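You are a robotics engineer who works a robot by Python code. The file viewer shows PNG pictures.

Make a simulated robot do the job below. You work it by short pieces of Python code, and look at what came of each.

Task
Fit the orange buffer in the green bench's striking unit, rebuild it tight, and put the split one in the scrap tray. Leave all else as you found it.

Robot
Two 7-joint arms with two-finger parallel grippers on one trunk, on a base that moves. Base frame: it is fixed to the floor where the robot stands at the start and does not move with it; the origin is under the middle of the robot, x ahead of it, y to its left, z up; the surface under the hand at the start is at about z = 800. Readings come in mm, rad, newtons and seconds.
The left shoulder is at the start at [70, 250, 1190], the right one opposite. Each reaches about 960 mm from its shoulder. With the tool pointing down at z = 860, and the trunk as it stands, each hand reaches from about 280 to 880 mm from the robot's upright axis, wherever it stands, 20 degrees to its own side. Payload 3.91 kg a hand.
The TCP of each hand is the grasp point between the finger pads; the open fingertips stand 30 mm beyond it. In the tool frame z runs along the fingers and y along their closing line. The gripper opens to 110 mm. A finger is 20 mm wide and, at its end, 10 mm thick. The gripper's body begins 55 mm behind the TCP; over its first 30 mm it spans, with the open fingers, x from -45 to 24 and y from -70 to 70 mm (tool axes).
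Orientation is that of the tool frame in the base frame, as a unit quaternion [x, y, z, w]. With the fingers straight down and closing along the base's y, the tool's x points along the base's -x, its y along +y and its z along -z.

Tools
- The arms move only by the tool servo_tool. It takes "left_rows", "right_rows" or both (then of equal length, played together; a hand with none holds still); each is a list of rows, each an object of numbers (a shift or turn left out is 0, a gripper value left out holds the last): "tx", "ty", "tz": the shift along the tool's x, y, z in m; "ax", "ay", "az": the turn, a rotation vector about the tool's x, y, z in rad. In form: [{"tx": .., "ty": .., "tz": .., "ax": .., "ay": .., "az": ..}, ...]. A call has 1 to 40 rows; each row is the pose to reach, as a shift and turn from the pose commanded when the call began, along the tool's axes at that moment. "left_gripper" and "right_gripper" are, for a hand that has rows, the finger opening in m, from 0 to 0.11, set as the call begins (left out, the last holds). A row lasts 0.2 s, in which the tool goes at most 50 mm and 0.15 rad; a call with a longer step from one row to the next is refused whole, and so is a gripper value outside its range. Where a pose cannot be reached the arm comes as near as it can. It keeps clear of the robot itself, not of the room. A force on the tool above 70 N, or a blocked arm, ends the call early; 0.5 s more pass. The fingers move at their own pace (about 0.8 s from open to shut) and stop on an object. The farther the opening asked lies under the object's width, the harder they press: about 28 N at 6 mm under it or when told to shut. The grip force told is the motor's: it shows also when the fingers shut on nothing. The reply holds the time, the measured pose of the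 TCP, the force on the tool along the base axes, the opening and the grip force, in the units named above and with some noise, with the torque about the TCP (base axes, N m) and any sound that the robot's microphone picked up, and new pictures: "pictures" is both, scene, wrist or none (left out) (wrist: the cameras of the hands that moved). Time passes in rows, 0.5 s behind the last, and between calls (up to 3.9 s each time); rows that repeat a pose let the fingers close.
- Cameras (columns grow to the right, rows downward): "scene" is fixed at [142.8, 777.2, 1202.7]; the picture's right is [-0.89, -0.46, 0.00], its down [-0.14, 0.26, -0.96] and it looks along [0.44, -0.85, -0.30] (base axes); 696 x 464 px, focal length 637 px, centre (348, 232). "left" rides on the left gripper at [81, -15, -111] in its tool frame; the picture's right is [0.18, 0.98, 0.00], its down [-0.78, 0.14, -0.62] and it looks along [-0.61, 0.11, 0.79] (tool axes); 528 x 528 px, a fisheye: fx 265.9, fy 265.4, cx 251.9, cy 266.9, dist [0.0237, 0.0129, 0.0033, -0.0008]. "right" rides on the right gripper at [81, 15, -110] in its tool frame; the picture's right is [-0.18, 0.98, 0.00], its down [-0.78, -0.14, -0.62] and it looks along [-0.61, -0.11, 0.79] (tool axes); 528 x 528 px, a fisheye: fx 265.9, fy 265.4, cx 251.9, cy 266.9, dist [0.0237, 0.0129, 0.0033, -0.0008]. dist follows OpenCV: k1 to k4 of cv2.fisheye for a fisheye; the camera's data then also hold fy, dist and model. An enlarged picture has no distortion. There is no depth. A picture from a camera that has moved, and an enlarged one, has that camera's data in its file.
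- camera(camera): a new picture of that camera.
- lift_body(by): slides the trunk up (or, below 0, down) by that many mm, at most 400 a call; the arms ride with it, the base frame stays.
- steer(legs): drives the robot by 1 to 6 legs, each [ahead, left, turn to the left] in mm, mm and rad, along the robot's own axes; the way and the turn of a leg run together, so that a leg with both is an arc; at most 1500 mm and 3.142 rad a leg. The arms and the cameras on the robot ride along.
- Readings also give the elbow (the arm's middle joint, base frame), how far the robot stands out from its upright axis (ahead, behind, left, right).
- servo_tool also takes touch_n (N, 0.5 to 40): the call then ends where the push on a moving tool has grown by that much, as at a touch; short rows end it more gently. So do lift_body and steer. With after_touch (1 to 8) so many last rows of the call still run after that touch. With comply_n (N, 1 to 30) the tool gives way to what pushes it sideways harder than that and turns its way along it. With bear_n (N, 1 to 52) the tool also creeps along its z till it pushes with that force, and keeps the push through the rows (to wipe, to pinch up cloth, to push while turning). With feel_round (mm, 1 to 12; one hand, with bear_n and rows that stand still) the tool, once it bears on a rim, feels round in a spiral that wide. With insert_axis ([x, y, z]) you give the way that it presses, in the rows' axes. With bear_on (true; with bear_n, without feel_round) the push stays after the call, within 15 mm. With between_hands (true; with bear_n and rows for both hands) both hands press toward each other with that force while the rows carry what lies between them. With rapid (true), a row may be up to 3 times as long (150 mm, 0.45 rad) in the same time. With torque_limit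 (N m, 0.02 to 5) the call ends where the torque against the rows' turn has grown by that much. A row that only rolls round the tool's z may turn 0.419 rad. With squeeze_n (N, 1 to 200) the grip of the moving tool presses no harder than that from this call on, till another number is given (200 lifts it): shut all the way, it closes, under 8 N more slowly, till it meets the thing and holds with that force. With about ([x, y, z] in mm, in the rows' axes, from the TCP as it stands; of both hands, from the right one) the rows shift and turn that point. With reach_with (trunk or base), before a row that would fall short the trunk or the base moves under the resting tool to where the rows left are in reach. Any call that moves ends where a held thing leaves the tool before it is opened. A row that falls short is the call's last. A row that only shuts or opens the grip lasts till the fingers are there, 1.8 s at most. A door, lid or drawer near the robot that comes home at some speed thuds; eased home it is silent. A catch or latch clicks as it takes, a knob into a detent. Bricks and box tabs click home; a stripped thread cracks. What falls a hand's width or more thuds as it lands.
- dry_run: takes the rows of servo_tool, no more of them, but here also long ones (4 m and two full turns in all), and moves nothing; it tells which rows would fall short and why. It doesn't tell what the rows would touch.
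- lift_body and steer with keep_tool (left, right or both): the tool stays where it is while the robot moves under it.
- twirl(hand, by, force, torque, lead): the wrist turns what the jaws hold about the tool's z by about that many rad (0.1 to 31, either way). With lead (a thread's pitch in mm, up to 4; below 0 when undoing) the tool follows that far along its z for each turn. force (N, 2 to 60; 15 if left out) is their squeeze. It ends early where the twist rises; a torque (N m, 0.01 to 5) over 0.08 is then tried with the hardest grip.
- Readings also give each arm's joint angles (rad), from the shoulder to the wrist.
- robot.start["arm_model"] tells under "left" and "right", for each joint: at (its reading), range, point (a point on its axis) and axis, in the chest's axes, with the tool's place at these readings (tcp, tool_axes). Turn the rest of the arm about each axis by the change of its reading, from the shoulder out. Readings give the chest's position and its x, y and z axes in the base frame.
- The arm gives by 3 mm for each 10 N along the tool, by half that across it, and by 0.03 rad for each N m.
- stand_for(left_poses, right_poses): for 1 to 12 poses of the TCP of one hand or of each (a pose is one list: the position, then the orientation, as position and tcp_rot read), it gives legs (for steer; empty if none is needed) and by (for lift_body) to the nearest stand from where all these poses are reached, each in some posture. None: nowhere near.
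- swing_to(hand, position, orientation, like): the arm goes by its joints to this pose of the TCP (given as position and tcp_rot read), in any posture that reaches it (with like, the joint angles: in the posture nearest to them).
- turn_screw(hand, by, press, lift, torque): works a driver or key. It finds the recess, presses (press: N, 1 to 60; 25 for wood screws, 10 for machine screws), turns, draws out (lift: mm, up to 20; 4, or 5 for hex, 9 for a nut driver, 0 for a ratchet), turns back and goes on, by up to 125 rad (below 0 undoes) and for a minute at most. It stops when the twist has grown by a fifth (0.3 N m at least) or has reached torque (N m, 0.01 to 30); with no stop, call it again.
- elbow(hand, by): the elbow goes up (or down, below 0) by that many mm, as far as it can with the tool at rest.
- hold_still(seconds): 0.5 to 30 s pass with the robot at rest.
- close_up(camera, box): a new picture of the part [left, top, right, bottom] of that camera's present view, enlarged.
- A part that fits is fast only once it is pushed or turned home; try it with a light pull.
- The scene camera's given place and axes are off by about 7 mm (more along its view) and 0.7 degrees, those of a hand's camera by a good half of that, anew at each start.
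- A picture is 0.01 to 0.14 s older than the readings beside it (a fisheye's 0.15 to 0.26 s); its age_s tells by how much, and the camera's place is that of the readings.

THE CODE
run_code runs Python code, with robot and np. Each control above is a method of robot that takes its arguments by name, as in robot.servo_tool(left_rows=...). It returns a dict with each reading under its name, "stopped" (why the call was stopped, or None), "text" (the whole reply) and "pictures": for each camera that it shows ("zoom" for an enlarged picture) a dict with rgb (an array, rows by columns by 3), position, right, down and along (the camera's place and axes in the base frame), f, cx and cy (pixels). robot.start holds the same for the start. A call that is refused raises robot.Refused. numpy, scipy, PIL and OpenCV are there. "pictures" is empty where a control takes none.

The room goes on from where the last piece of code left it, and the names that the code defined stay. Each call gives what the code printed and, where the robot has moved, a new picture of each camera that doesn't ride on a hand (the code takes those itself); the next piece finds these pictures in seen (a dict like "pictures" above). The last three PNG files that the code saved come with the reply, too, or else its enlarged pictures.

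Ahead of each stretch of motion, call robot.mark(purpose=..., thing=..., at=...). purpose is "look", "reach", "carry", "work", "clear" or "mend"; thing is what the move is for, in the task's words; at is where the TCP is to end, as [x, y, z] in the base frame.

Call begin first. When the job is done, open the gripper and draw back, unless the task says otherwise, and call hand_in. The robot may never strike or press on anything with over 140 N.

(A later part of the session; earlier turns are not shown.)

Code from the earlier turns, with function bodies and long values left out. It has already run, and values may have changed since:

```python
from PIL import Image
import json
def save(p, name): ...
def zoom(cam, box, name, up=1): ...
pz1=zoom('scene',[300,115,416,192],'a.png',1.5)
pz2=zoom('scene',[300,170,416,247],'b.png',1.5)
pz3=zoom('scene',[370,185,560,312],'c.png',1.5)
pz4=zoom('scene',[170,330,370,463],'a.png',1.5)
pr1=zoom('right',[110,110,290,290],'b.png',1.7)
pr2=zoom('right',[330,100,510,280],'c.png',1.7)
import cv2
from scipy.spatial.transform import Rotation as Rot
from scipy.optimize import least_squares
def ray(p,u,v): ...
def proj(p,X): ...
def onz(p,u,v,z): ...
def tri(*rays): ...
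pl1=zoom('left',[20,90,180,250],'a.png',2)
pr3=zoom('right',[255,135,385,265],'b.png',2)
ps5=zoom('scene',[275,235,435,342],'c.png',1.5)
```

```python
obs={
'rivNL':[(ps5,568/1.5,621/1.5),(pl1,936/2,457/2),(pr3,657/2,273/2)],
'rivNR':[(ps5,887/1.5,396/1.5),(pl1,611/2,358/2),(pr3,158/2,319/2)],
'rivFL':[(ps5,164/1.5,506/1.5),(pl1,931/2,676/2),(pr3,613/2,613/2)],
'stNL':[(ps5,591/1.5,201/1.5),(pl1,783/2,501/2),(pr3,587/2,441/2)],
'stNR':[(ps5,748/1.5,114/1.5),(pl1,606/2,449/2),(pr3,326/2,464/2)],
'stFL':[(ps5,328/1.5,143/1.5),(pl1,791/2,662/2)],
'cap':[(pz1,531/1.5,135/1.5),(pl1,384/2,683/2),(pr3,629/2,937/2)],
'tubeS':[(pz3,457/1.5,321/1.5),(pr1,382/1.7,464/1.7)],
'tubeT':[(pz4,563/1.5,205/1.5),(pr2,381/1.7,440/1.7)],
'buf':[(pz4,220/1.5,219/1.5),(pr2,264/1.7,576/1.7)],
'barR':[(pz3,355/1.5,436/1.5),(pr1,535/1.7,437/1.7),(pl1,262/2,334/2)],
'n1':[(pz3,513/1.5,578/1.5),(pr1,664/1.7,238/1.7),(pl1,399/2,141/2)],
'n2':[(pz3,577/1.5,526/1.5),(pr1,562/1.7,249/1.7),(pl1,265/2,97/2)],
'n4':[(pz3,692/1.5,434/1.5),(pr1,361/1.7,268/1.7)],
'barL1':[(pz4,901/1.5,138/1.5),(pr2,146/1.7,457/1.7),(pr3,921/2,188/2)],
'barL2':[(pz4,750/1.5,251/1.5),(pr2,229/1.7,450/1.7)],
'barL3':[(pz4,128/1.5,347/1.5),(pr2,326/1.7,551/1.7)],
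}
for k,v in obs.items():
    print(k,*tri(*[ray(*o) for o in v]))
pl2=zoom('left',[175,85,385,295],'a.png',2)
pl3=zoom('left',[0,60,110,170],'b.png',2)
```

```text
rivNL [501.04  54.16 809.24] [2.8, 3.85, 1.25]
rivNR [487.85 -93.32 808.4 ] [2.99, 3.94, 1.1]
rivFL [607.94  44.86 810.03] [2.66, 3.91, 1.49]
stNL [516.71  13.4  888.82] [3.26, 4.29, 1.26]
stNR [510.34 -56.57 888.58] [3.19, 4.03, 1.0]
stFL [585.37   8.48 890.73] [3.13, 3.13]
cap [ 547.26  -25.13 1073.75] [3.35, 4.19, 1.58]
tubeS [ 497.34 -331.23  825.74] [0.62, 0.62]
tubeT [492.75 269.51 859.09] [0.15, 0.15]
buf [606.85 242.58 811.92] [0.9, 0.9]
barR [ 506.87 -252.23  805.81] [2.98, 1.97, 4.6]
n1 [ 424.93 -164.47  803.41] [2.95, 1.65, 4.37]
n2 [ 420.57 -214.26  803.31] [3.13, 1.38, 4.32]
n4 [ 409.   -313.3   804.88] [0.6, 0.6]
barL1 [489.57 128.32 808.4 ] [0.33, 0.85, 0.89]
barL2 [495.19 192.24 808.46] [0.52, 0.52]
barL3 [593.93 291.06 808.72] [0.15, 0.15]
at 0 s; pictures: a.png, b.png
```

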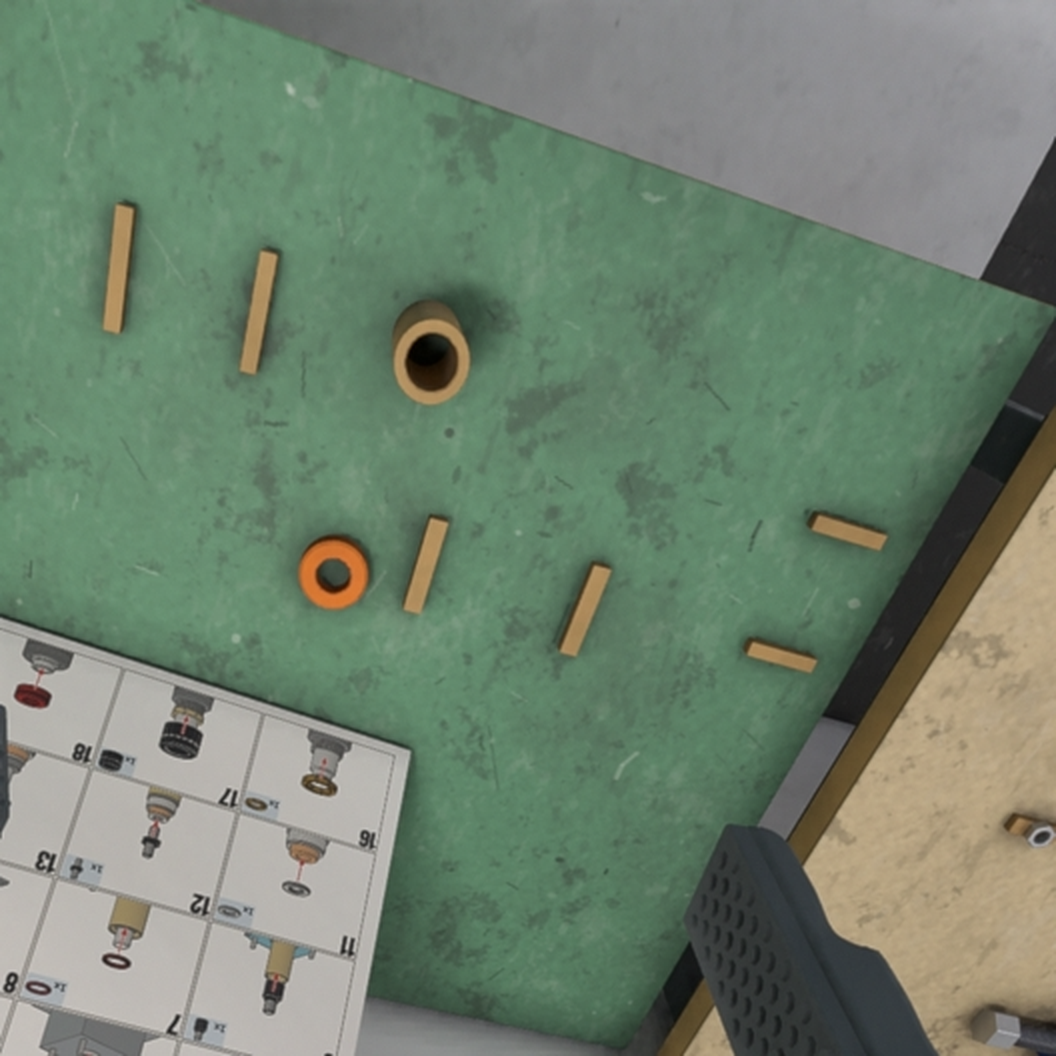

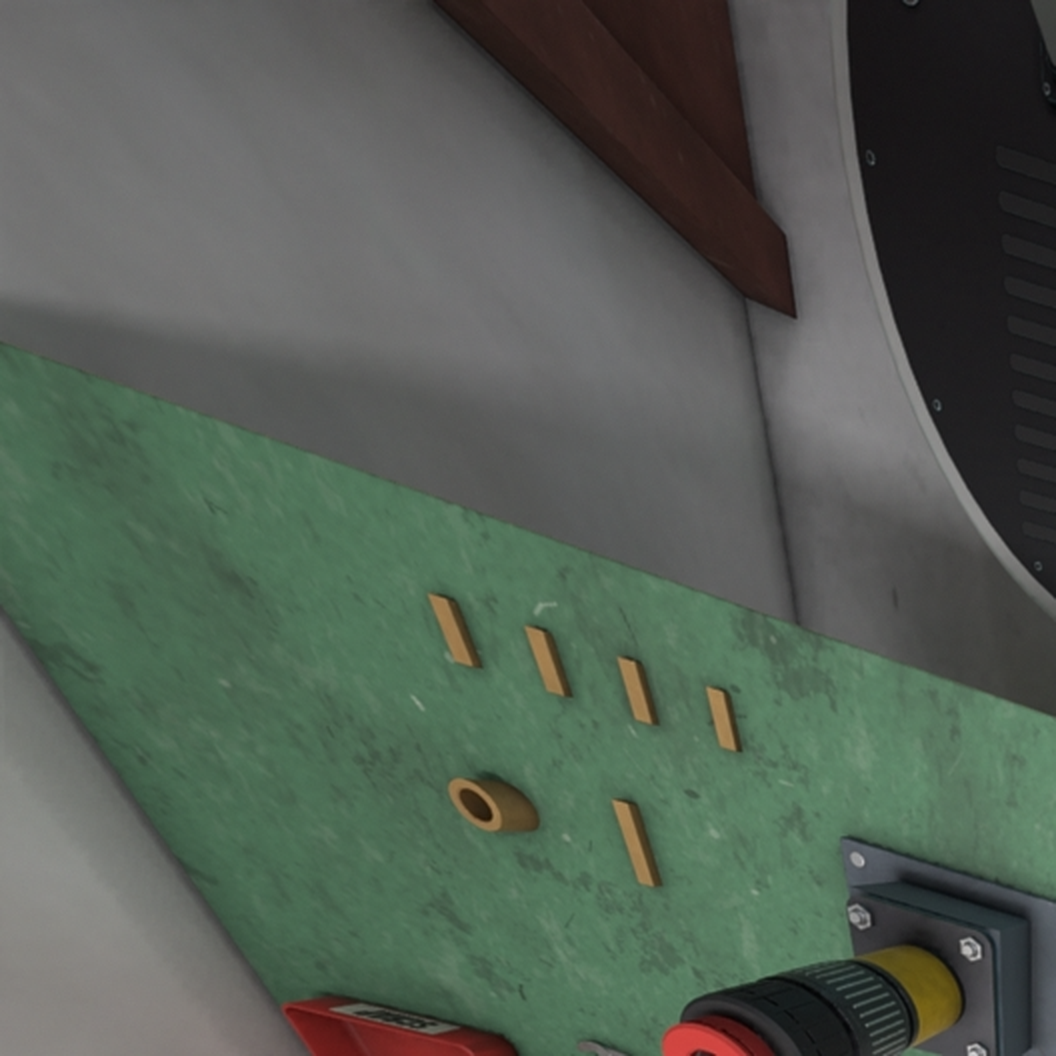

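```python
obs['tubeT'].append((pl2,432/2,361/2)); obs['buf'].append((pl2,333/2,575/2))
obs['barL1'].append((pl2,119/2,270/2)); obs['barL2'].append((pl2,259/2,314/2)); obs['barL3'].append((pl2,426/2,567/2))
obs['barL4']=[(pl2,586/2,612/2),(pr2,436/1.7,543/1.7)]
obs['barL5']=[(pl2,851/2,533/2),(pr2,637/1.7,434/1.7)]
obs['barL6']=[(pl2,784/2,657/2),(pr2,581/1.7,526/1.7)]
obs['tubeS'].append((pl3,475/2,805/2)); obs['n4'].append((pl3,451/2,631/2))
obs['n3']=[(pz3,637/1.5,478/1.5),(pr1,461/1.7,259/1.7),(pl3,545/2,662/2)]
def camname(p):
    y=p['position'][1]
    return 'scene' if y>700 else ('left' if y>100 else 'right')
def corr(p,c):
    # c: 3 shift + 3 rot in camera axes
    Rm=np.stack([p['right'],p['down'],p['along']],1)
    U,_,Vt=np.linalg.svd(Rm); Rm=U@Vt
    q=dict(p); q['position']=np.array(p['position'])+Rm@c[:3]
    R2=Rm@Rot.from_rotvec(c[3:]).as_matrix()
    q['right'],q['down'],q['along']=R2.T
    return q
names=list(obs)
X0=np.array([tri(*[ray(*o) for o in obs[k]])[0] for k in names])
cams=['scene','left','right']
def res(x):
    C={c:x[6*i:6*i+6] for i,c in enumerate(cams)}
    X=dict(zip(names,x[18:].reshape(-1,3)))
    r=[]
    for k in names:
        for p,u,v in obs[k]:
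            q=corr(p,C[camname(p)])
            o,d=ray(q,u,v)
            r+=list(np.cross(X[k]-o,d)/0.4)
    for c in cams:
        s=1 if c=='scene' else .55
        r+=list(C[c][:3]/(np.array([4,4,6])*s))+list(C[c][3:]/(0.007*s))
    for grp in [['rivNL','rivNR','rivFL'],['stNL','stNR','stFL'],['barR','barL1','barL2','barL3','barL4','barL5','barL6','n1','n2','n3','n4']]:
        z=np.array([X[k][2] for k in grp]); r+=list((z-z.mean())/0.5)
    r+=list((X['cap'][:2]-(X['stNR'][:2]+X['stFL'][:2])/2)/0.3)
    return np.array(r)
s=least_squares(res,np.r_[np.zeros(18),X0.ravel()],x_scale=np.r_[np.tile([1,1,1,.002,.002,.002],3),np.ones(X0.size)])
C={c:s.x[6*i:6*i+6] for i,c in enumerate(cams)}
PT=dict(zip(names,s.x[18:].reshape(-1,3)))
print(s.cost,{c:(C[c][:3],np.degrees(C[c][3:])) for c in C})
for k in PT: print(k,PT[k])
```

```text
33.42636495961658 {'scene': (array([-2.62,  3.51,  3.66]), array([ 0.23,  0.1 , -0.4 ])), 'left': (array([-0.84, -1.3 , -2.95]), array([ 0.31, -0.16, -0.03])), 'right': (array([ 1.07,  1.11, -0.66]), array([ 0.06, -0.02, -0.16]))}
rivNL [498.82  53.2  811.23]
rivNR [485.68 -93.74 811.46]
rivFL [605.5   43.89 811.36]
stNL [514.85  12.71 890.45]
stNR [508.5  -57.   890.68]
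stFL [583.83   5.91 890.25]
cap [ 546.21  -25.45 1074.69]
tubeS [ 497.67 -330.16  828.69]
tubeT [492.14 270.14 859.1 ]
buf [605.67 243.4  811.99]
barR [ 504.66 -251.97  809.49]
n1 [ 422.91 -164.14  808.07]
n2 [ 418.58 -213.58  808.28]
n4 [ 409.48 -312.29  808.52]
barL1 [489.14 128.71 808.91]
barL2 [494.81 192.42 808.85]
barL3 [593.18 291.22 808.7 ]
barL4 [601.96 380.7  808.96]
barL5 [538.46 501.19 808.57]
barL6 [607.54 495.   808.74]
n3 [ 414.08 -262.95  808.42]
at 0 s; pictures: none, as the robot has not moved
```

```python
AX=PT['cap'][:2].copy()
def side(p,u,v,ax=None,up=1.5):
    ax=AX if ax is None else ax
    o,d=ray(corr(p,C['scene']),u/up,v/up)
    t=((ax-o[:2])@d[:2])/(d[:2]@d[:2]); X=o+t*d
    e=X[:2]-ax
    return round(float(d[0]*e[1]-d[1]*e[0])/float(np.linalg.norm(d[:2])),2), round(float(X[2]),1)
for n,p,l,rr,v in [('cap top',pz1,403,658,152),('cap bot',pz1,404,657,236),('neck',pz1,425,635,265),('sleeve top',pz1,355,703,277),('sleeve bot',pz1,356,699,513),('holder top',pz1,350,705,548),('rib top',pz2,347,707,117),('rib bot',pz2,347,704,322),('holder bot',pz2,350,701,358),('thread',pz2,373,676,400),('barrel top',pz2,359,689,412),('yellow top',pz2,358,689,450)]:
    print(n,side(p,l,v),side(p,rr,v))
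for n,p,l,rr,v,ax in [('buf top',pz4,141,301,226,PT['buf'][:2]),('buf bot',pz4,144,300,265,PT['buf'][:2]),('buf hole',pz4,181,261,220,PT['buf'][:2]),('tubeT',pz4,484,642,207,PT['tubeT'][:2]),('tubeT hole',pz4,510,616,207,PT['tubeT'][:2]),('tubeT bot',pz4,494,648,455,PT['tubeT'][:2]),('tubeS',pz3,416,498,322,PT['tubeS'][:2]),('tubeS hole',pz3,432,482,322,PT['tubeS'][:2]),('tubeS bot',pz3,414,495,392,PT['tubeS'][:2])]:
    print(n,side(p,l,v,ax),side(p,rr,v,ax))
zoom('left',[55,195,145,285],'a.png',2)
zoom('left',[110,205,200,295],'b.png',2)
zoom('right',[275,225,363,313],'c.png',2)
print(json.dumps(robot.start['arm_model'],default=lambda a:np.round(a,4).tolist()))
```

```text
cap top (20.3, 1072.4) (-19.4, 1072.8)
cap bot (20.07, 1059.3) (-19.49, 1059.7)
neck (16.75, 1054.8) (-16.14, 1055.1)
sleeve top (27.71, 1052.9) (-26.81, 1053.4)
sleeve bot (27.43, 1015.3) (-26.96, 1015.9)
holder top (28.36, 1009.6) (-28.03, 1010.3)
rib top (28.81, 999.3) (-28.56, 999.9)
rib bot (28.71, 965.5) (-28.79, 966.2)
holder bot (28.21, 959.5) (-28.43, 960.2)
thread (24.47, 952.5) (-24.55, 953.1)
barrel top (26.73, 950.5) (-26.68, 951.1)
yellow top (26.87, 944.1) (-26.81, 944.7)
buf top (17.99, 813.2) (-17.95, 808.9)
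buf bot (17.92, 803.2) (-17.24, 798.7)
buf hole (9.0, 813.5) (-8.96, 811.3)
tubeT (16.25, 860.0) (-15.85, 858.1)
tubeT hole (11.0, 859.5) (-10.54, 858.3)
tubeT bot (16.0, 802.0) (-16.07, 799.7)
tubeS (13.78, 827.5) (-14.0, 829.3)
tubeS hole (8.34, 827.8) (-8.6, 828.9)
tubeS bot (13.16, 802.0) (-14.45, 803.9)
{"left": {"at": [1.87605, 0.84945, -1.26467, 1.85459, 1.94465, -2.01062, 1.12225], "range": [[-1.15192, 2.96706], [-0.40143, 2.56563], [-2.56563, 2.56563], [0.03491, 2.51327], [-2.86234, 2.86234], [-2.00713, 2.00713], [-3.00197, 3.00197]], "point": [[65.6, 173.9, 0.6], [65.6, 249.5, 0.7], [141.1, 339.6, 24.8], [329.1, 537.3, 91.2], [390.8, 451.7, 148.6], [489.1, 246.6, 256.3], [489.3, 246.6, 201.3]], "axis": [[0.0, -1.0, -0.0004], [-0.3041, -0.0004, 0.9526], [-0.6291, -0.7508, -0.2011], [0.5055, -0.1987, -0.8396], [-0.3907, 0.8149, -0.428], [-0.9008, -0.4342, -0.0046], [-0.0052, 0.0003, 1.0]], "slides": [false, false, false, false, false, false, false], "tcp": [490.0, 246.6, 66.3], "tool_axes": [[-1.0, -0.0007, -0.0052], [-0.0007, 1.0, -0.0003], [0.0052, -0.0003, -1.0]]}, "right": {"at": [1.85668, 0.61436, -1.08821, 2.03488, -1.02835, 2.0087, -1.53903], "range": [[-1.15192, 2.96706], [-0.40143, 2.56563], [-2.56563, 2.56563], [0.03491, 2.51327], [-2.86234, 2.86234], [-2.00713, 2.00713], [-3.00197, 3.00197]], "point": [[65.6, -174.9, 0.5], [65.6, -250.5, 0.5], [159.6, -319.6, 28.4], [386.0, -466.6, 105.5], [399.5, -363.3, 165.2], [391.6, -135.5, 271.9], [391.9, -135.5, 216.9]], "axis": [[0.0, -1.0, -0.0004], [0.2855, 0.0004, -0.9584], [0.7832, -0.5765, 0.2331], [-0.5093, -0.3796, 0.7724], [-0.0315, 0.9051, 0.424], [-0.9995, -0.0318, -0.0063], [0.0063, 0.0003, -1.0]], "slides": [false, false, false, false, false, false, false], "tcp": [392.8, -135.5, 81.9], "tool_axes":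 [[-1.0, 0.0, -0.0063], [0.0, 1.0, 0.0003], [0.0063, 0.0003, -1.0]]}}
at 0 s; pictures: a.png, b.png, c.png
```

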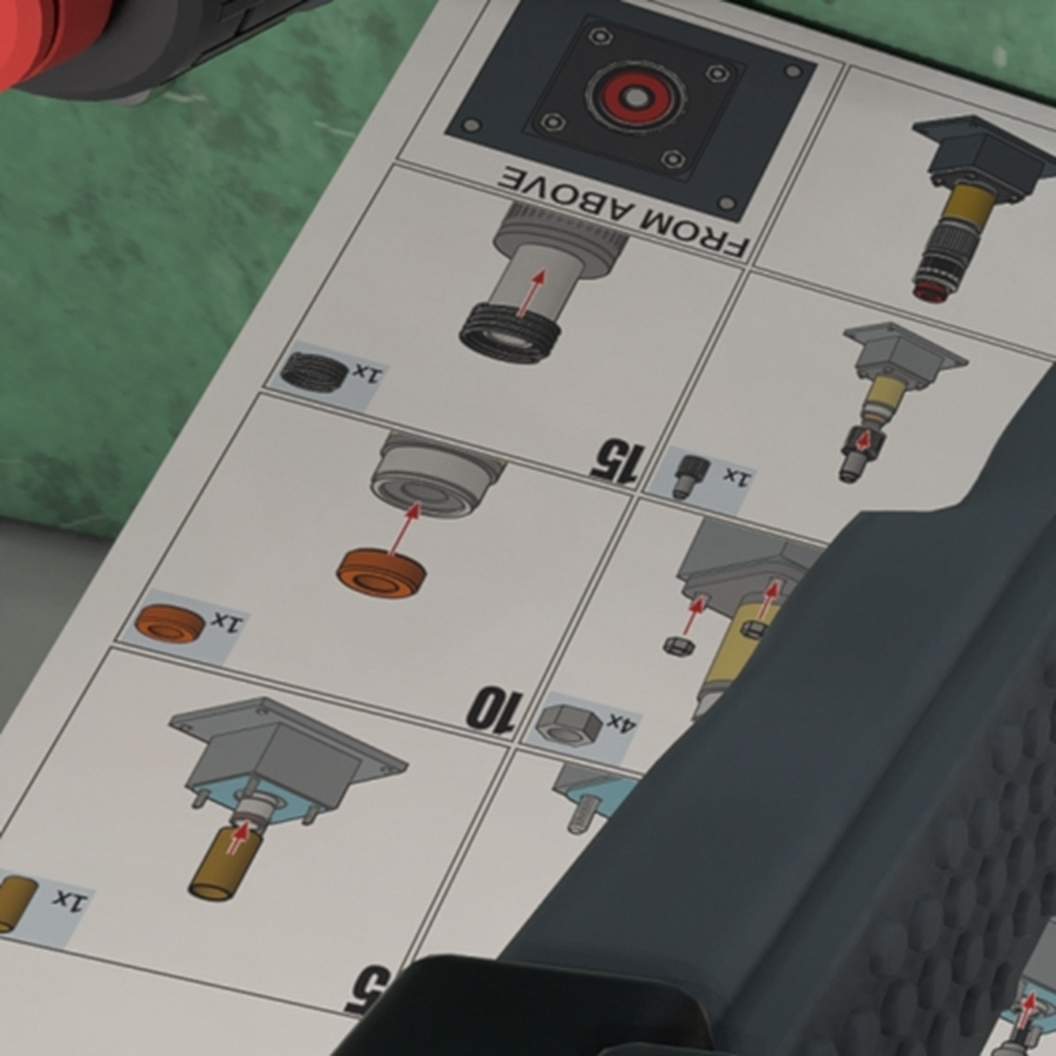

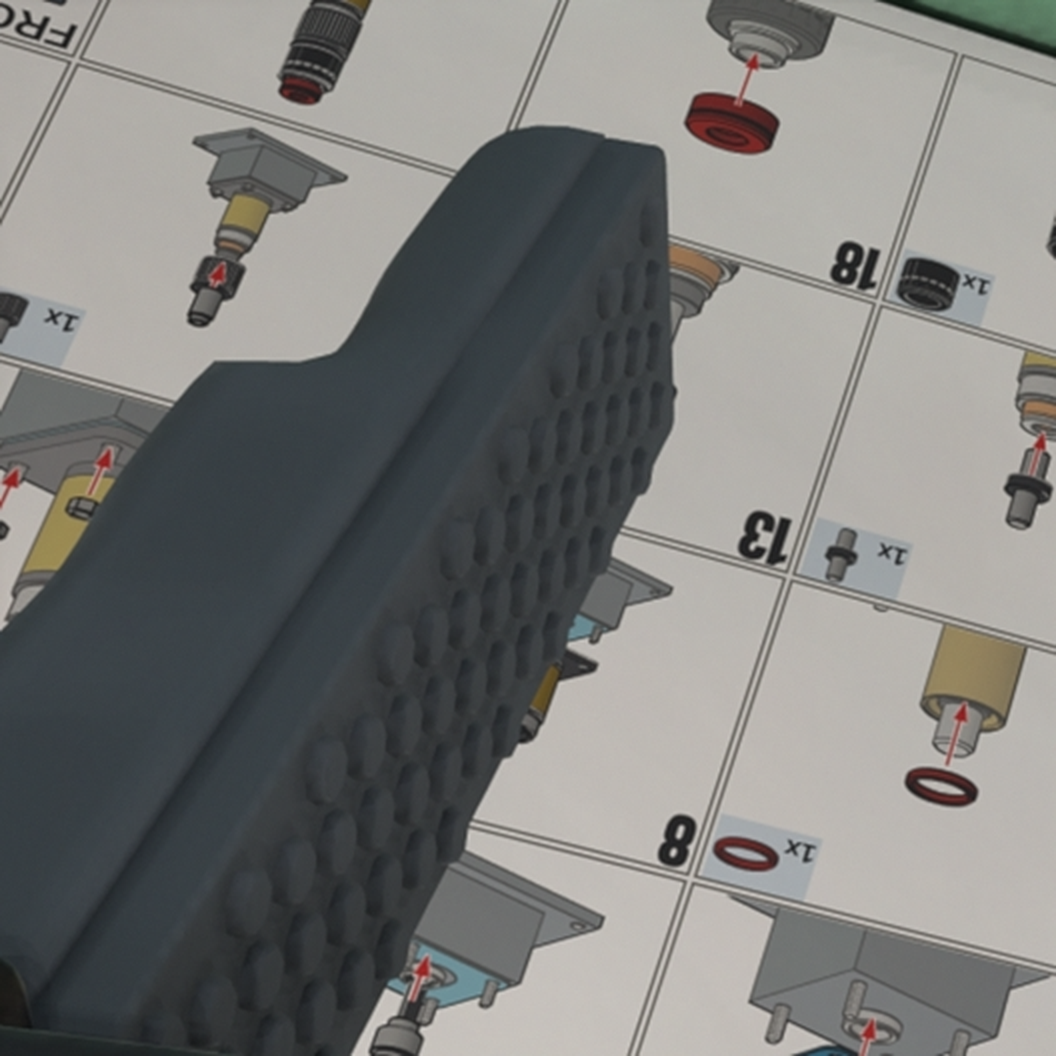

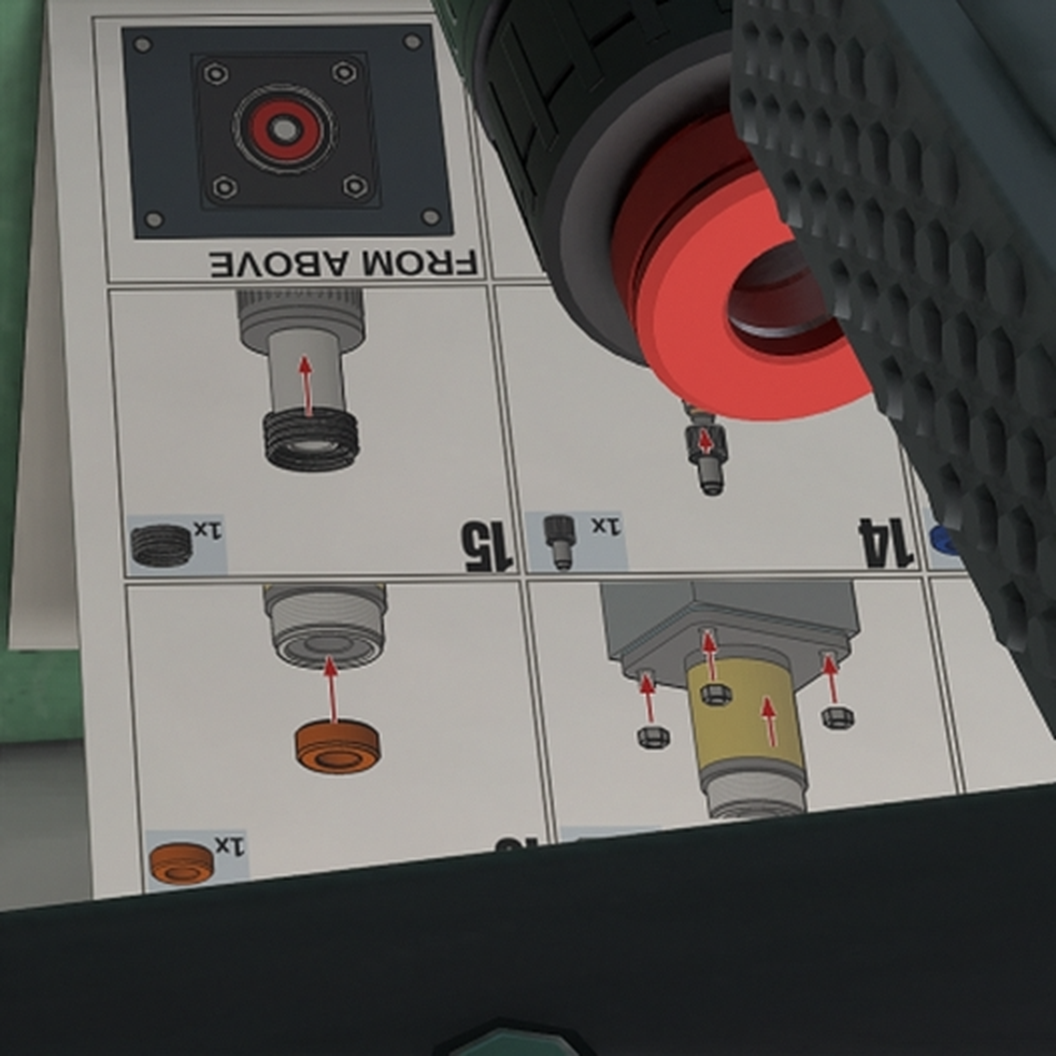

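```python
R0=Rot.from_quat([0,1,0,0])
def RY(deg): return Rot.from_euler('z',deg,degrees=True)*R0
last=dict(robot.start)
LOG=[]
def upd(r):
    global last
    for k,v in r.items():
        if k not in('pictures',): last[k]=v
    return r
def pose(h): return np.array(last[h+'_position'],float), Rot.from_quat(last[h+'_tcp_rot'])
def yaw(h):
    m=pose(h)[1].as_matrix(); return np.degrees(np.arctan2(-m[1,0],-m[0,0]))
def show(r,hands=('left','right')):
    print('t',r.get('clock'),'stopped:',r.get('stopped'))
    for h in hands:
        p,R=pose(h); z=R.as_matrix()[:,2]
        print(' ',h,p,'yaw %.1f'%yaw(h),'lean(mrad)',np.round(z[:2]*1000,0),'F',last[h+'_wrist_force'],'T',last[h+'_ft_torque'],'w',last[h+'_grip_width'],'gf',last[h+'_grip_force'],'q',np.array(last[h+'_joint angles']))
    known=('clock','left_','right_','trunk','robot x','stands','chest')
    ex=[l for l in r['text'].split('\n') if l.strip() and not l.startswith(known)]
    if ex: print('  text:',' | '.join(ex))
def row(p0,Ra,p,Rb):
    t=Ra.inv().apply(np.array(p,float)-p0)/1000; a=(Ra.inv()*Rb).as_rotvec()
    return dict(tx=float(t[0]),ty=float(t[1]),tz=float(t[2]),ax=float(a[0]),ay=float(a[1]),az=float(a[2]))
def curve(pts,rad):
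    pts=[np.array(p,float) for p in pts]; out=[pts[0]]
    for i in range(1,len(pts)-1):
        a,b,c=pts[i-1],pts[i],pts[i+1]
        la,lc=np.linalg.norm(b-a),np.linalg.norm(c-b)
        ra=min(rad,la*(1 if i==1 else .5)); rc=min(rad,lc*(1 if i==len(pts)-2 else .5))
        s=b+(a-b)/la*ra; e=b+(c-b)/lc*rc
        out+=list(np.linspace(out[-1],s,20)[1:])
        out+=[(1-t)**2*s+2*t*(1-t)*b+t*t*e for t in np.linspace(0,1,30)[1:]]
    out+=list(np.linspace(out[-1],pts[-1],20)[1:])
    return np.array(out)
def ease(n,ramp=2.0):
    t=(np.arange(n)+.5); v=np.minimum(1,np.minimum(t/ramp,(n-t)/(ramp+0.5))); s=np.cumsum(v); return s/s[-1]
def plan(h,wps,yw=None,v=42,rad=50,n=None,rspan=(0,1),start=None,w=0.135):
    p0,Ra=pose(h) if start is None else start
    Rb=Ra if yw is None else (RY(yw) if np.isscalar(yw) else yw)
    c=curve([p0]+list(wps),rad); d=np.r_[0,np.cumsum(np.linalg.norm(np.diff(c,axis=0),axis=1))]
    rv=(Ra.inv()*Rb).as_rotvec(); ang=np.linalg.norm(rv)
    def make(n):
        s=ease(n); P=np.stack([np.interp(s*d[-1],d,c[:,i]) for i in range(3)],1)
        f=np.clip((s-rspan[0])/(rspan[1]-rspan[0]),0,1)
        return P,f
    m=n or 1
    while True:
        P,f=make(m)
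        if np.linalg.norm(np.diff(np.vstack([p0,P]),axis=0),axis=1).max()<=v and np.diff(np.r_[0,f]).max()*ang<=w: break
        m+=1
    return [row(p0,Ra,P[i],Ra*Rot.from_rotvec(rv*f[i])) for i in range(m)]
def pad(a,b):
    n=max(len(a),len(b)); return a+[a[-1]]*(n-len(a)), b+[b[-1]]*(n-len(b))
def servo(**k):
    r=upd(robot.servo_tool(**k)); LOG.append(r['text']); return r
L=plan('left',[[546.2,-25.5,1190],[546.2,-25.5,1120]],-45,rad=70)
Rr=plan('right',[[470,-250,1150]],0,n=len(L))
print(len(L),len(Rr))
print(robot.dry_run(left_rows=L,right_rows=Rr)['text'])
p0,Ra=pose('left')
for y in (-135,-90,-45,0,45,90):
    print(y,robot.dry_run(left_rows=L+[row(p0,Ra,[546.2,-25.5,1024],RY(-45)),row(p0,Ra,[546.2,-25.5,1024],RY(y))])['text'])
```

```text
11 11
every row is in reach
-135 every row is in reach
-90 every row is in reach
-45 every row is in reach
0 every row is in reach
45 every row is in reach
90 every row is in reach
at 0 s; pictures: scene
```

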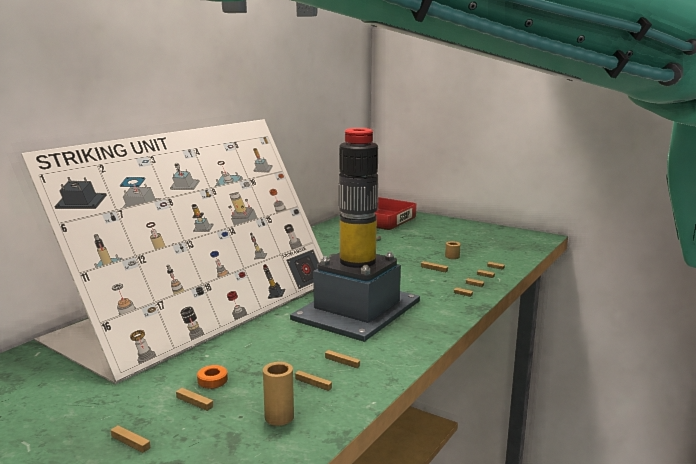

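```python
robot.mark(purpose='reach',thing="striking unit's tool holder",at=[546.2,-25.5,1024])
L=plan('left',[[546.2,-25.5,1190],[546.2,-25.5,1116]],-63,rad=70)
r=servo(left_rows=L,left_gripper=0.078); show(r)
print(r['text'])
pa=zoom('scene',[300,85,416,162],'a.png',1.5)
pb=robot.camera(camera='left')['pictures']['left']; Image.fromarray(pb['rgb']).resize((1056,1056),Image.LANCZOS).save('b.png')
```

```text
t 3.4 stopped: None
  left [ 545.4  -26.4 1117.8] yaw -62.7 lean(mrad) [-1.  3.] F [0.4, 0.2, -1.1] T [0.04, 0.0, 0.0] w 78.1 gf 0.2 q [ 1.81  0.26 -1.56  1.63  1.8  -1.63  0.28]
  right [ 402.2 -136.3 1268.5] yaw -0.0 lean(mrad) [-2.  0.] F [-0.9, 0.4, 0.3] T [0.02, -0.04, 0.01] w 110.2 gf 0.0 q [ 1.85  0.62 -1.09  2.04 -1.03  2.01 -1.54]
  text: left joints allow a turn about the tool's z of: [3.142, -3.316]
clock: 3.4
left_position: [545.4, -26.4, 1117.8]
left_tcp_rot: [0.52, 0.854, 0.001, -0.001]
left_wrist_force: [0.4, 0.2, -1.1]
left_ft_torque: [0.04, 0.0, 0.0]
left_grip_width: 78.1
left_grip_force: 0.2
left_joint angles: [1.806, 0.26, -1.557, 1.628, 1.799, -1.634, 0.284]
left_elbow: [449.9, 331.8, 1285.1]
right_position: [402.2, -136.3, 1268.5]
right_tcp_rot: [0.0, 1.0, 0.0, -0.001]
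right_wrist_force: [-0.9, 0.4, 0.3]
right_ft_torque: [0.02, -0.04, 0.01]
right_grip_width: 110.2
right_grip_force: 0.0
right_joint angles: [1.854, 0.616, -1.089, 2.039, -1.03, 2.007, -1.538]
right_elbow: [389.4, -466.9, 1295.0]
left joints allow a turn about the tool's z of: [3.142, -3.316]
trunk travel left (down, up): [-625.0, 315.0]
robot x, y, heading: [-0.3, -0.3, 0.002]
stands out: [607.0, 290.0, 394.0, 548.0]
chest position: [4.3, -1.1, 1191.5]
chest axes: [[1.0, 0.0, -0.004], [0.0, 1.0, 0.0006], [0.004, -0.0006, 1.0]]
at 3 s; pictures: scene, a.png, b.png
```

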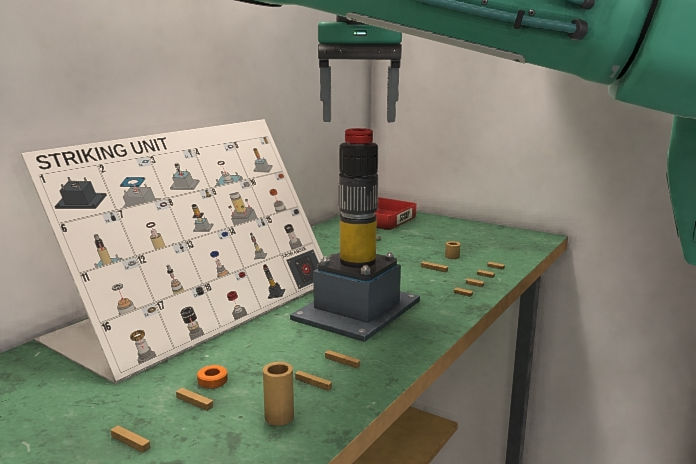

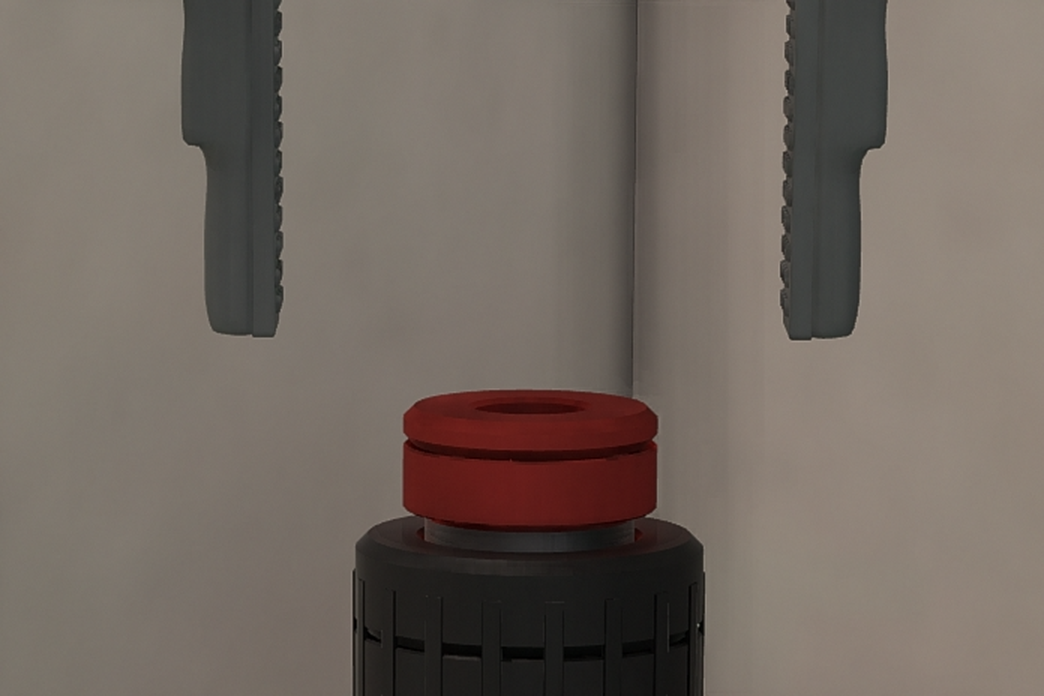

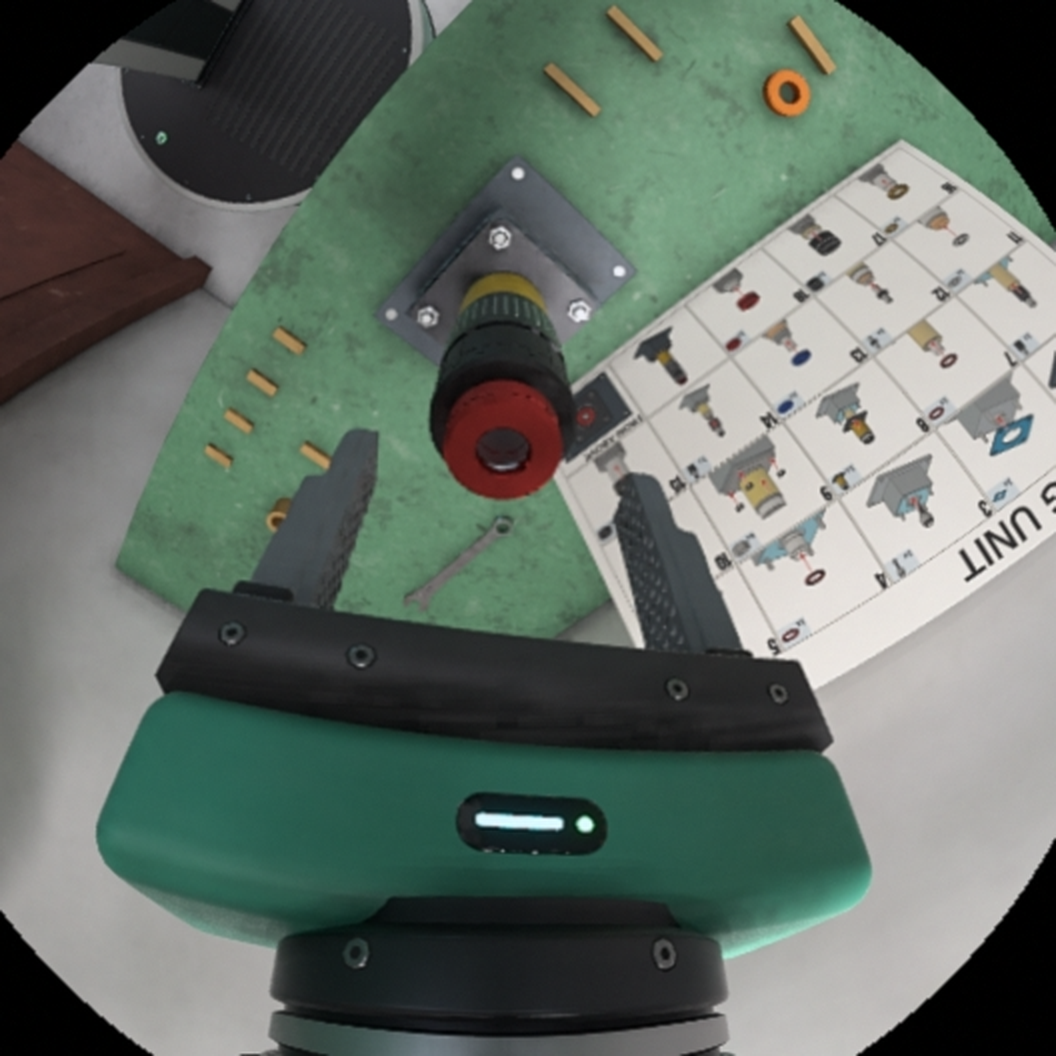

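```python
print(side(pa,206,270),side(pa,860,270),side(pa,240,335),side(pa,826,339))
pl4=zoom('left',[175,70,330,225],'a.png',2)
pl5=zoom('left',[165,140,345,320],'b.png',2)
ps6=zoom('scene',[290,15,430,108],'c.png',1.5)
poseA=pose('left')
print(pose('left')[0], robot.camera(camera='left')['text'])
```

```text
(50.84, 1095.8) (-50.07, 1096.8) (45.63, 1085.9) (-45.13, 1086.1)
[ 545.4  -26.4 1117.8] taken
at 3 s; pictures: a.png, b.png, c.png
```

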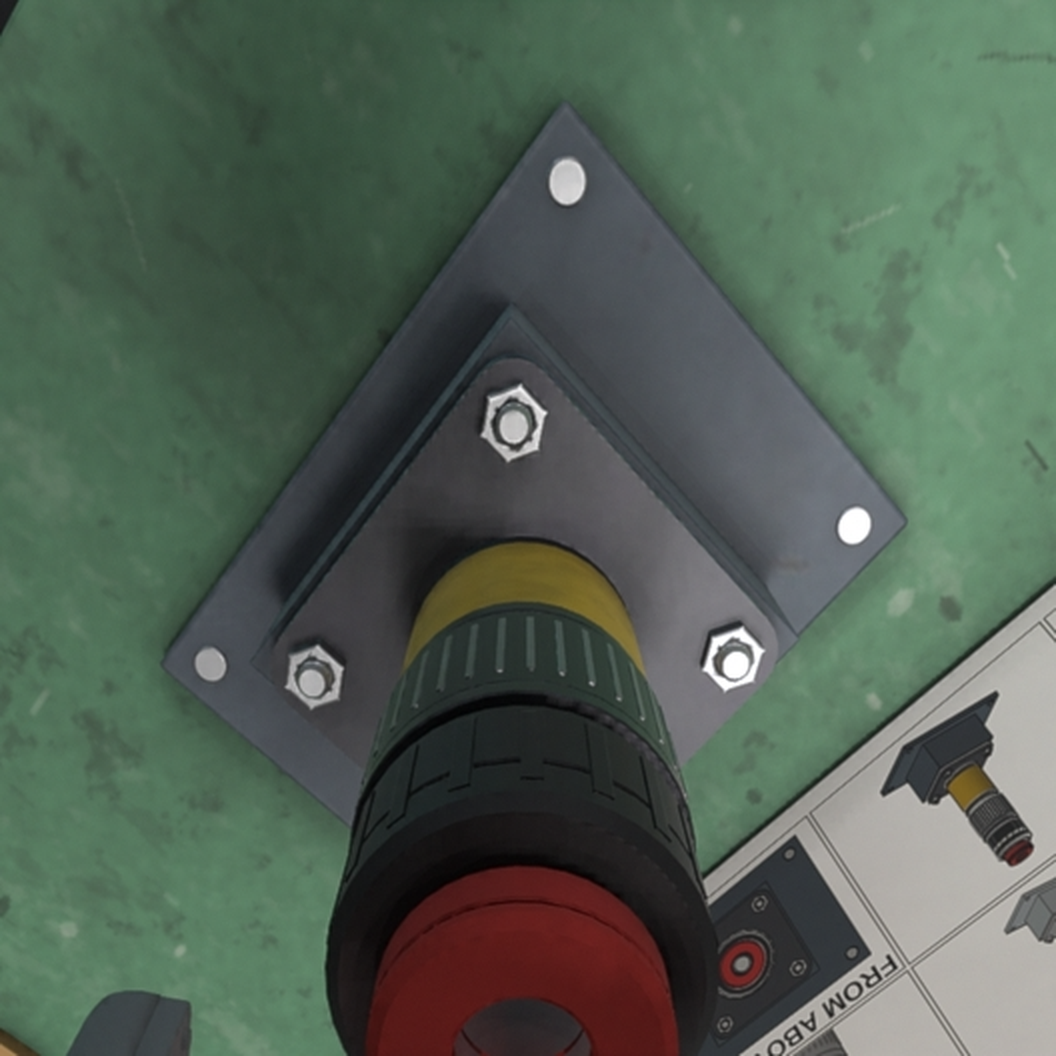

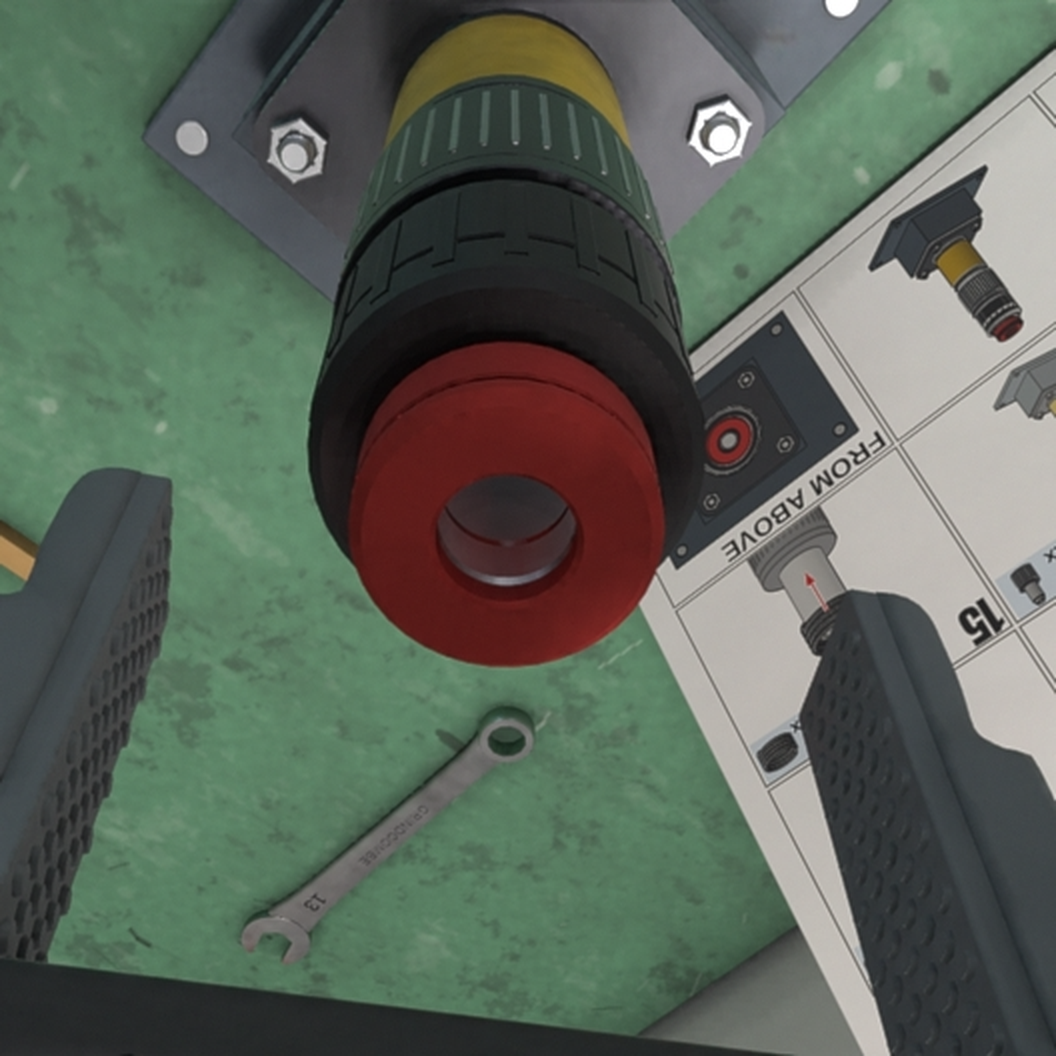

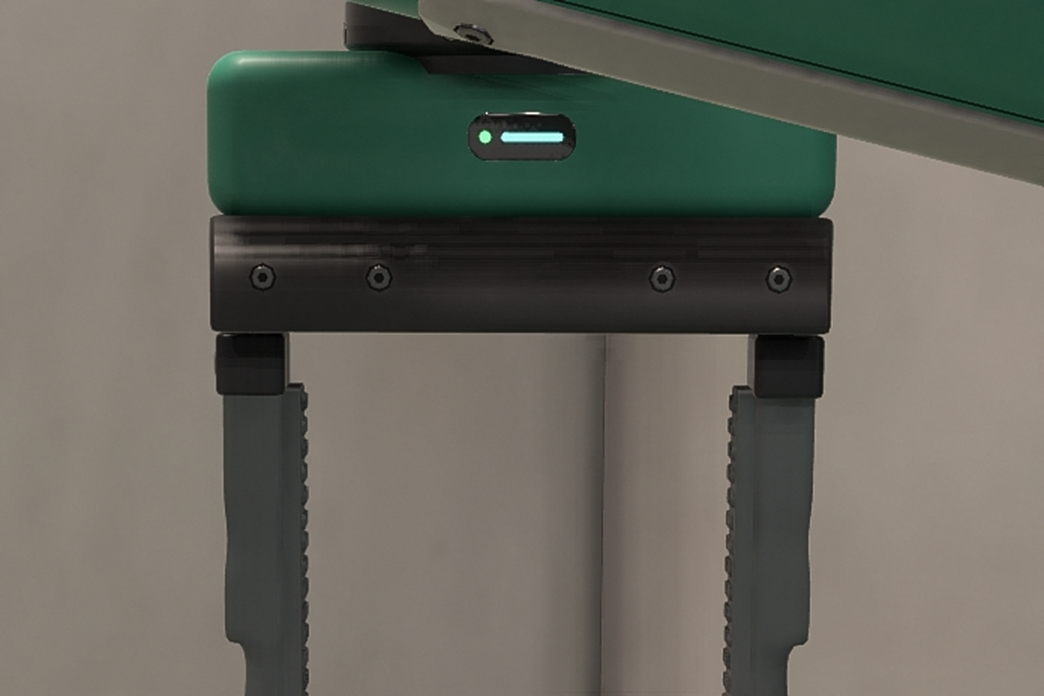

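```python
for p in (ps5,pz1,pz2,pz3,pz4,pa,ps6): p['cam']='scene'
for p in (pl1,pl2,pl3,pl4,pl5,pb): p['cam']='left'
for p in (pr1,pr2,pr3): p['cam']='right'
def zoom(cam, box, name=None, up=1):
    p=robot.close_up(camera=cam, box=[int(b) for b in box])['pictures']['zoom']; p['cam']=cam
    if name:
        im=Image.fromarray(p['rgb'])
        if up!=1: im=im.resize((int(im.width*up),int(im.height*up)),Image.LANCZOS)
        im.save(name)
    return p
obs['rivNL'].append((pl4,567.5/2,181/2)); obs['rivNR'].append((pl4,211/2,664/2)); obs['rivFL'].append((pl4,854/2,526/2))
obs['stNL'].append((pl4,513.5/2,427/2)); obs['stNR'].append((pl4,312/2,683/2)); obs['stFL'].append((pl4,735.5/2,666/2))
obs['cap'].append((pl5,507/2,535/2))
obs['barL1'].append((pb,571/2,91/2)); obs['buf'].append((pb,789/2,93/2)); obs['n1'].append((pb,288/2,341/2)); obs['n4'].append((pb,217/2,457/2))
known=[(pa,533/1.5,334/1.5,poseA[0]+poseA[1].apply([0,0,30]))]
tips=[(pl5,171/2,479/2,-1,poseA,78.1),(pl5,846/2,592/2,1,poseA,78.1)]
def BA():
    global C,PT,names,AX
    names=list(obs)
    X0=np.array([tri(*[ray(*o) for o in obs[k]])[0] for k in names])
    def res(x):
        C={c:x[6*i:6*i+6] for i,c in enumerate(cams)}
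        a,b=x[18:20]
        X=dict(zip(names,x[20:].reshape(-1,3)))
        r=[]; cache={}
        def Q(p):
            if id(p) not in cache: cache[id(p)]=corr(p,C[p['cam']])
            return cache[id(p)]
        for k in names:
            for p,u,v in obs[k]:
                o,d=ray(Q(p),u,v); r+=list(np.cross(X[k]-o,d)/(0.2+0.0006*np.linalg.norm(X[k]-o)))
        for p,u,v,Xk in known:
            o,d=ray(Q(p),u,v); r+=list(np.cross(Xk-o,d)/0.3)
        for p,u,v,sg,(tp,tR),w in tips:
            o,d=ray(Q(p),u,v); r+=list(np.cross(tp+tR.apply([a,sg*(w/2+b),30])-o,d)/0.2)
        r+=[(a-7)/3,(b-1)/1]
        for c in cams:
            s=1 if c=='scene' else .55
            r+=list(C[c][:3]/(np.array([4,4,6])*s))+list(C[c][3:]/(0.007*s))
        for grp in [['rivNL','rivNR','rivFL'],['stNL','stNR','stFL'],['barR','barL1','barL2','barL3','barL4','barL5','barL6','n1','n2','n3','n4']]:
            z=np.array([X[k][2] for k in grp]); r+=list((z-z.mean())/0.5)
        r+=list((X['cap'][:2]-(X['stNR'][:2]+X['stFL'][:2])/2)/0.3)
        return np.array(r)
    s=least_squares(res,np.r_[np.zeros(18),7,1,X0.ravel()],x_scale=np.r_[np.tile([1,1,1,.002,.002,.002],3),np.ones(X0.size+2)],loss='soft_l1',f_scale=2)
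    C={c:s.x[6*i:6*i+6] for i,c in enumerate(cams)}
    PT=dict(zip(names,s.x[20:].reshape(-1,3)))
    print(round(s.cost,1),s.x[18:20],{c:(C[c][:3],np.degrees(C[c][3:])) for c in C})
    for k in PT: print(k,PT[k],end='; ')
BA()
```

```text
27.1 [8.3 1.1] {'scene': (array([0.04, 1.97, 0.17]), array([ 0.2 ,  0.01, -0.38])), 'left': (array([-0.01, -1.78, -5.71]), array([ 0.29, -0.09, -0.05])), 'right': (array([ 1.21,  0.26, -2.91]), array([ 0.04,  0.03, -0.17]))}
rivNL [496.9   54.18 812.72]; rivNR [483.87 -92.74 812.83]; rivFL [603.92  44.71 812.73]; stNL [512.77  13.54 892.15]; stNR [506.49 -56.12 892.32]; stFL [582.07   6.97 892.07]; cap [ 544.3   -24.6  1076.05]; tubeS [ 496.11 -329.26  830.  ]; tubeT [490.08 271.08 860.55]; buf [603.86 244.8  813.61]; barR [ 503.04 -251.27  810.3 ]; n1 [ 420.93 -163.03  809.76]; n2 [ 416.85 -212.72  809.83]; n4 [ 407.77 -311.37  809.97]; barL1 [487.3  129.07 810.01]; barL2 [492.89 193.35 810.13]; barL3 [591.34 292.35 810.03]; barL4 [600.04 381.96 810.1 ]; barL5 [536.25 502.57 809.94]; barL6 [605.38 496.47 810.  ]; n3 [ 412.46 -262.08  809.88];
at 3 s; pictures: none, as the robot has not moved
```

```python
def hold(n): return [dict(tx=0.0) for _ in range(n)]
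L=plan('left',[[544.7,-24.8,1025]],-63,v=30)
r=servo(left_rows=L+[L[-1]]); show(r,['left'])
r=servo(left_rows=hold(3),left_gripper=0.0); show(r,['left'])
pa2=zoom('scene',[285,100,435,200],'a.png',1.5)
```

```text
t 4.8 stopped: None
  left [ 544.8  -21.8 1022.7] yaw -63.1 lean(mrad) [3. 1.] F [0.8, 0.1, 0.0] T [0.0, -0.03, 0.01] w 78.1 gf 0.1 q [ 1.69  0.28 -1.64  1.69  1.68 -1.51  0.3 ]
  text: left joints allow a turn about the tool's z of: [3.142, -3.142]
t 6.0 stopped: None
  left [ 544.8  -22.1 1022.6] yaw -63.1 lean(mrad) [3. 1.] F [-2.4, -0.5, -0.5] T [0.02, -0.06, 0.0] w 56.6 gf 28.0 q [ 1.69  0.28 -1.64  1.68  1.68 -1.51  0.3 ]
  text: left joints allow a turn about the tool's z of: [3.142, -3.142]
at 6 s; pictures: scene, a.png
```

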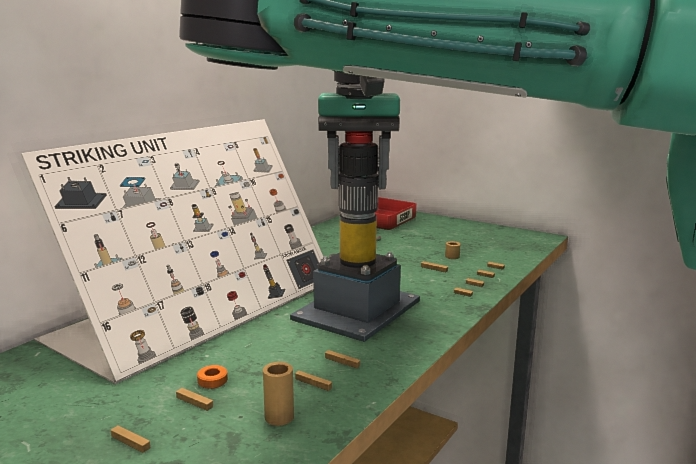

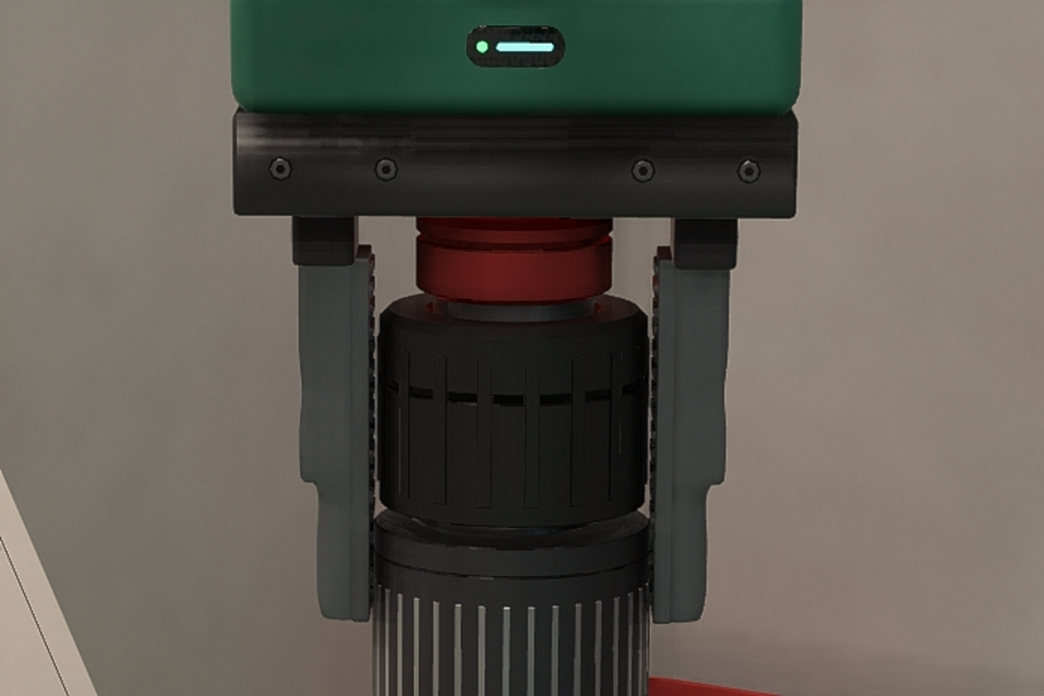

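```python
poseB=pose('left')
pr4=zoom('right',[280,170,380,270],'a.png',2)
pl6=zoom('left',[150,70,380,300],'b.png',2)
print(pl6['position'],pr4['position'])
```

```text
[ 495.1   44.1 1134.3] [ 320.1 -120.7 1379.6]
at 6 s; pictures: a.png, b.png
```

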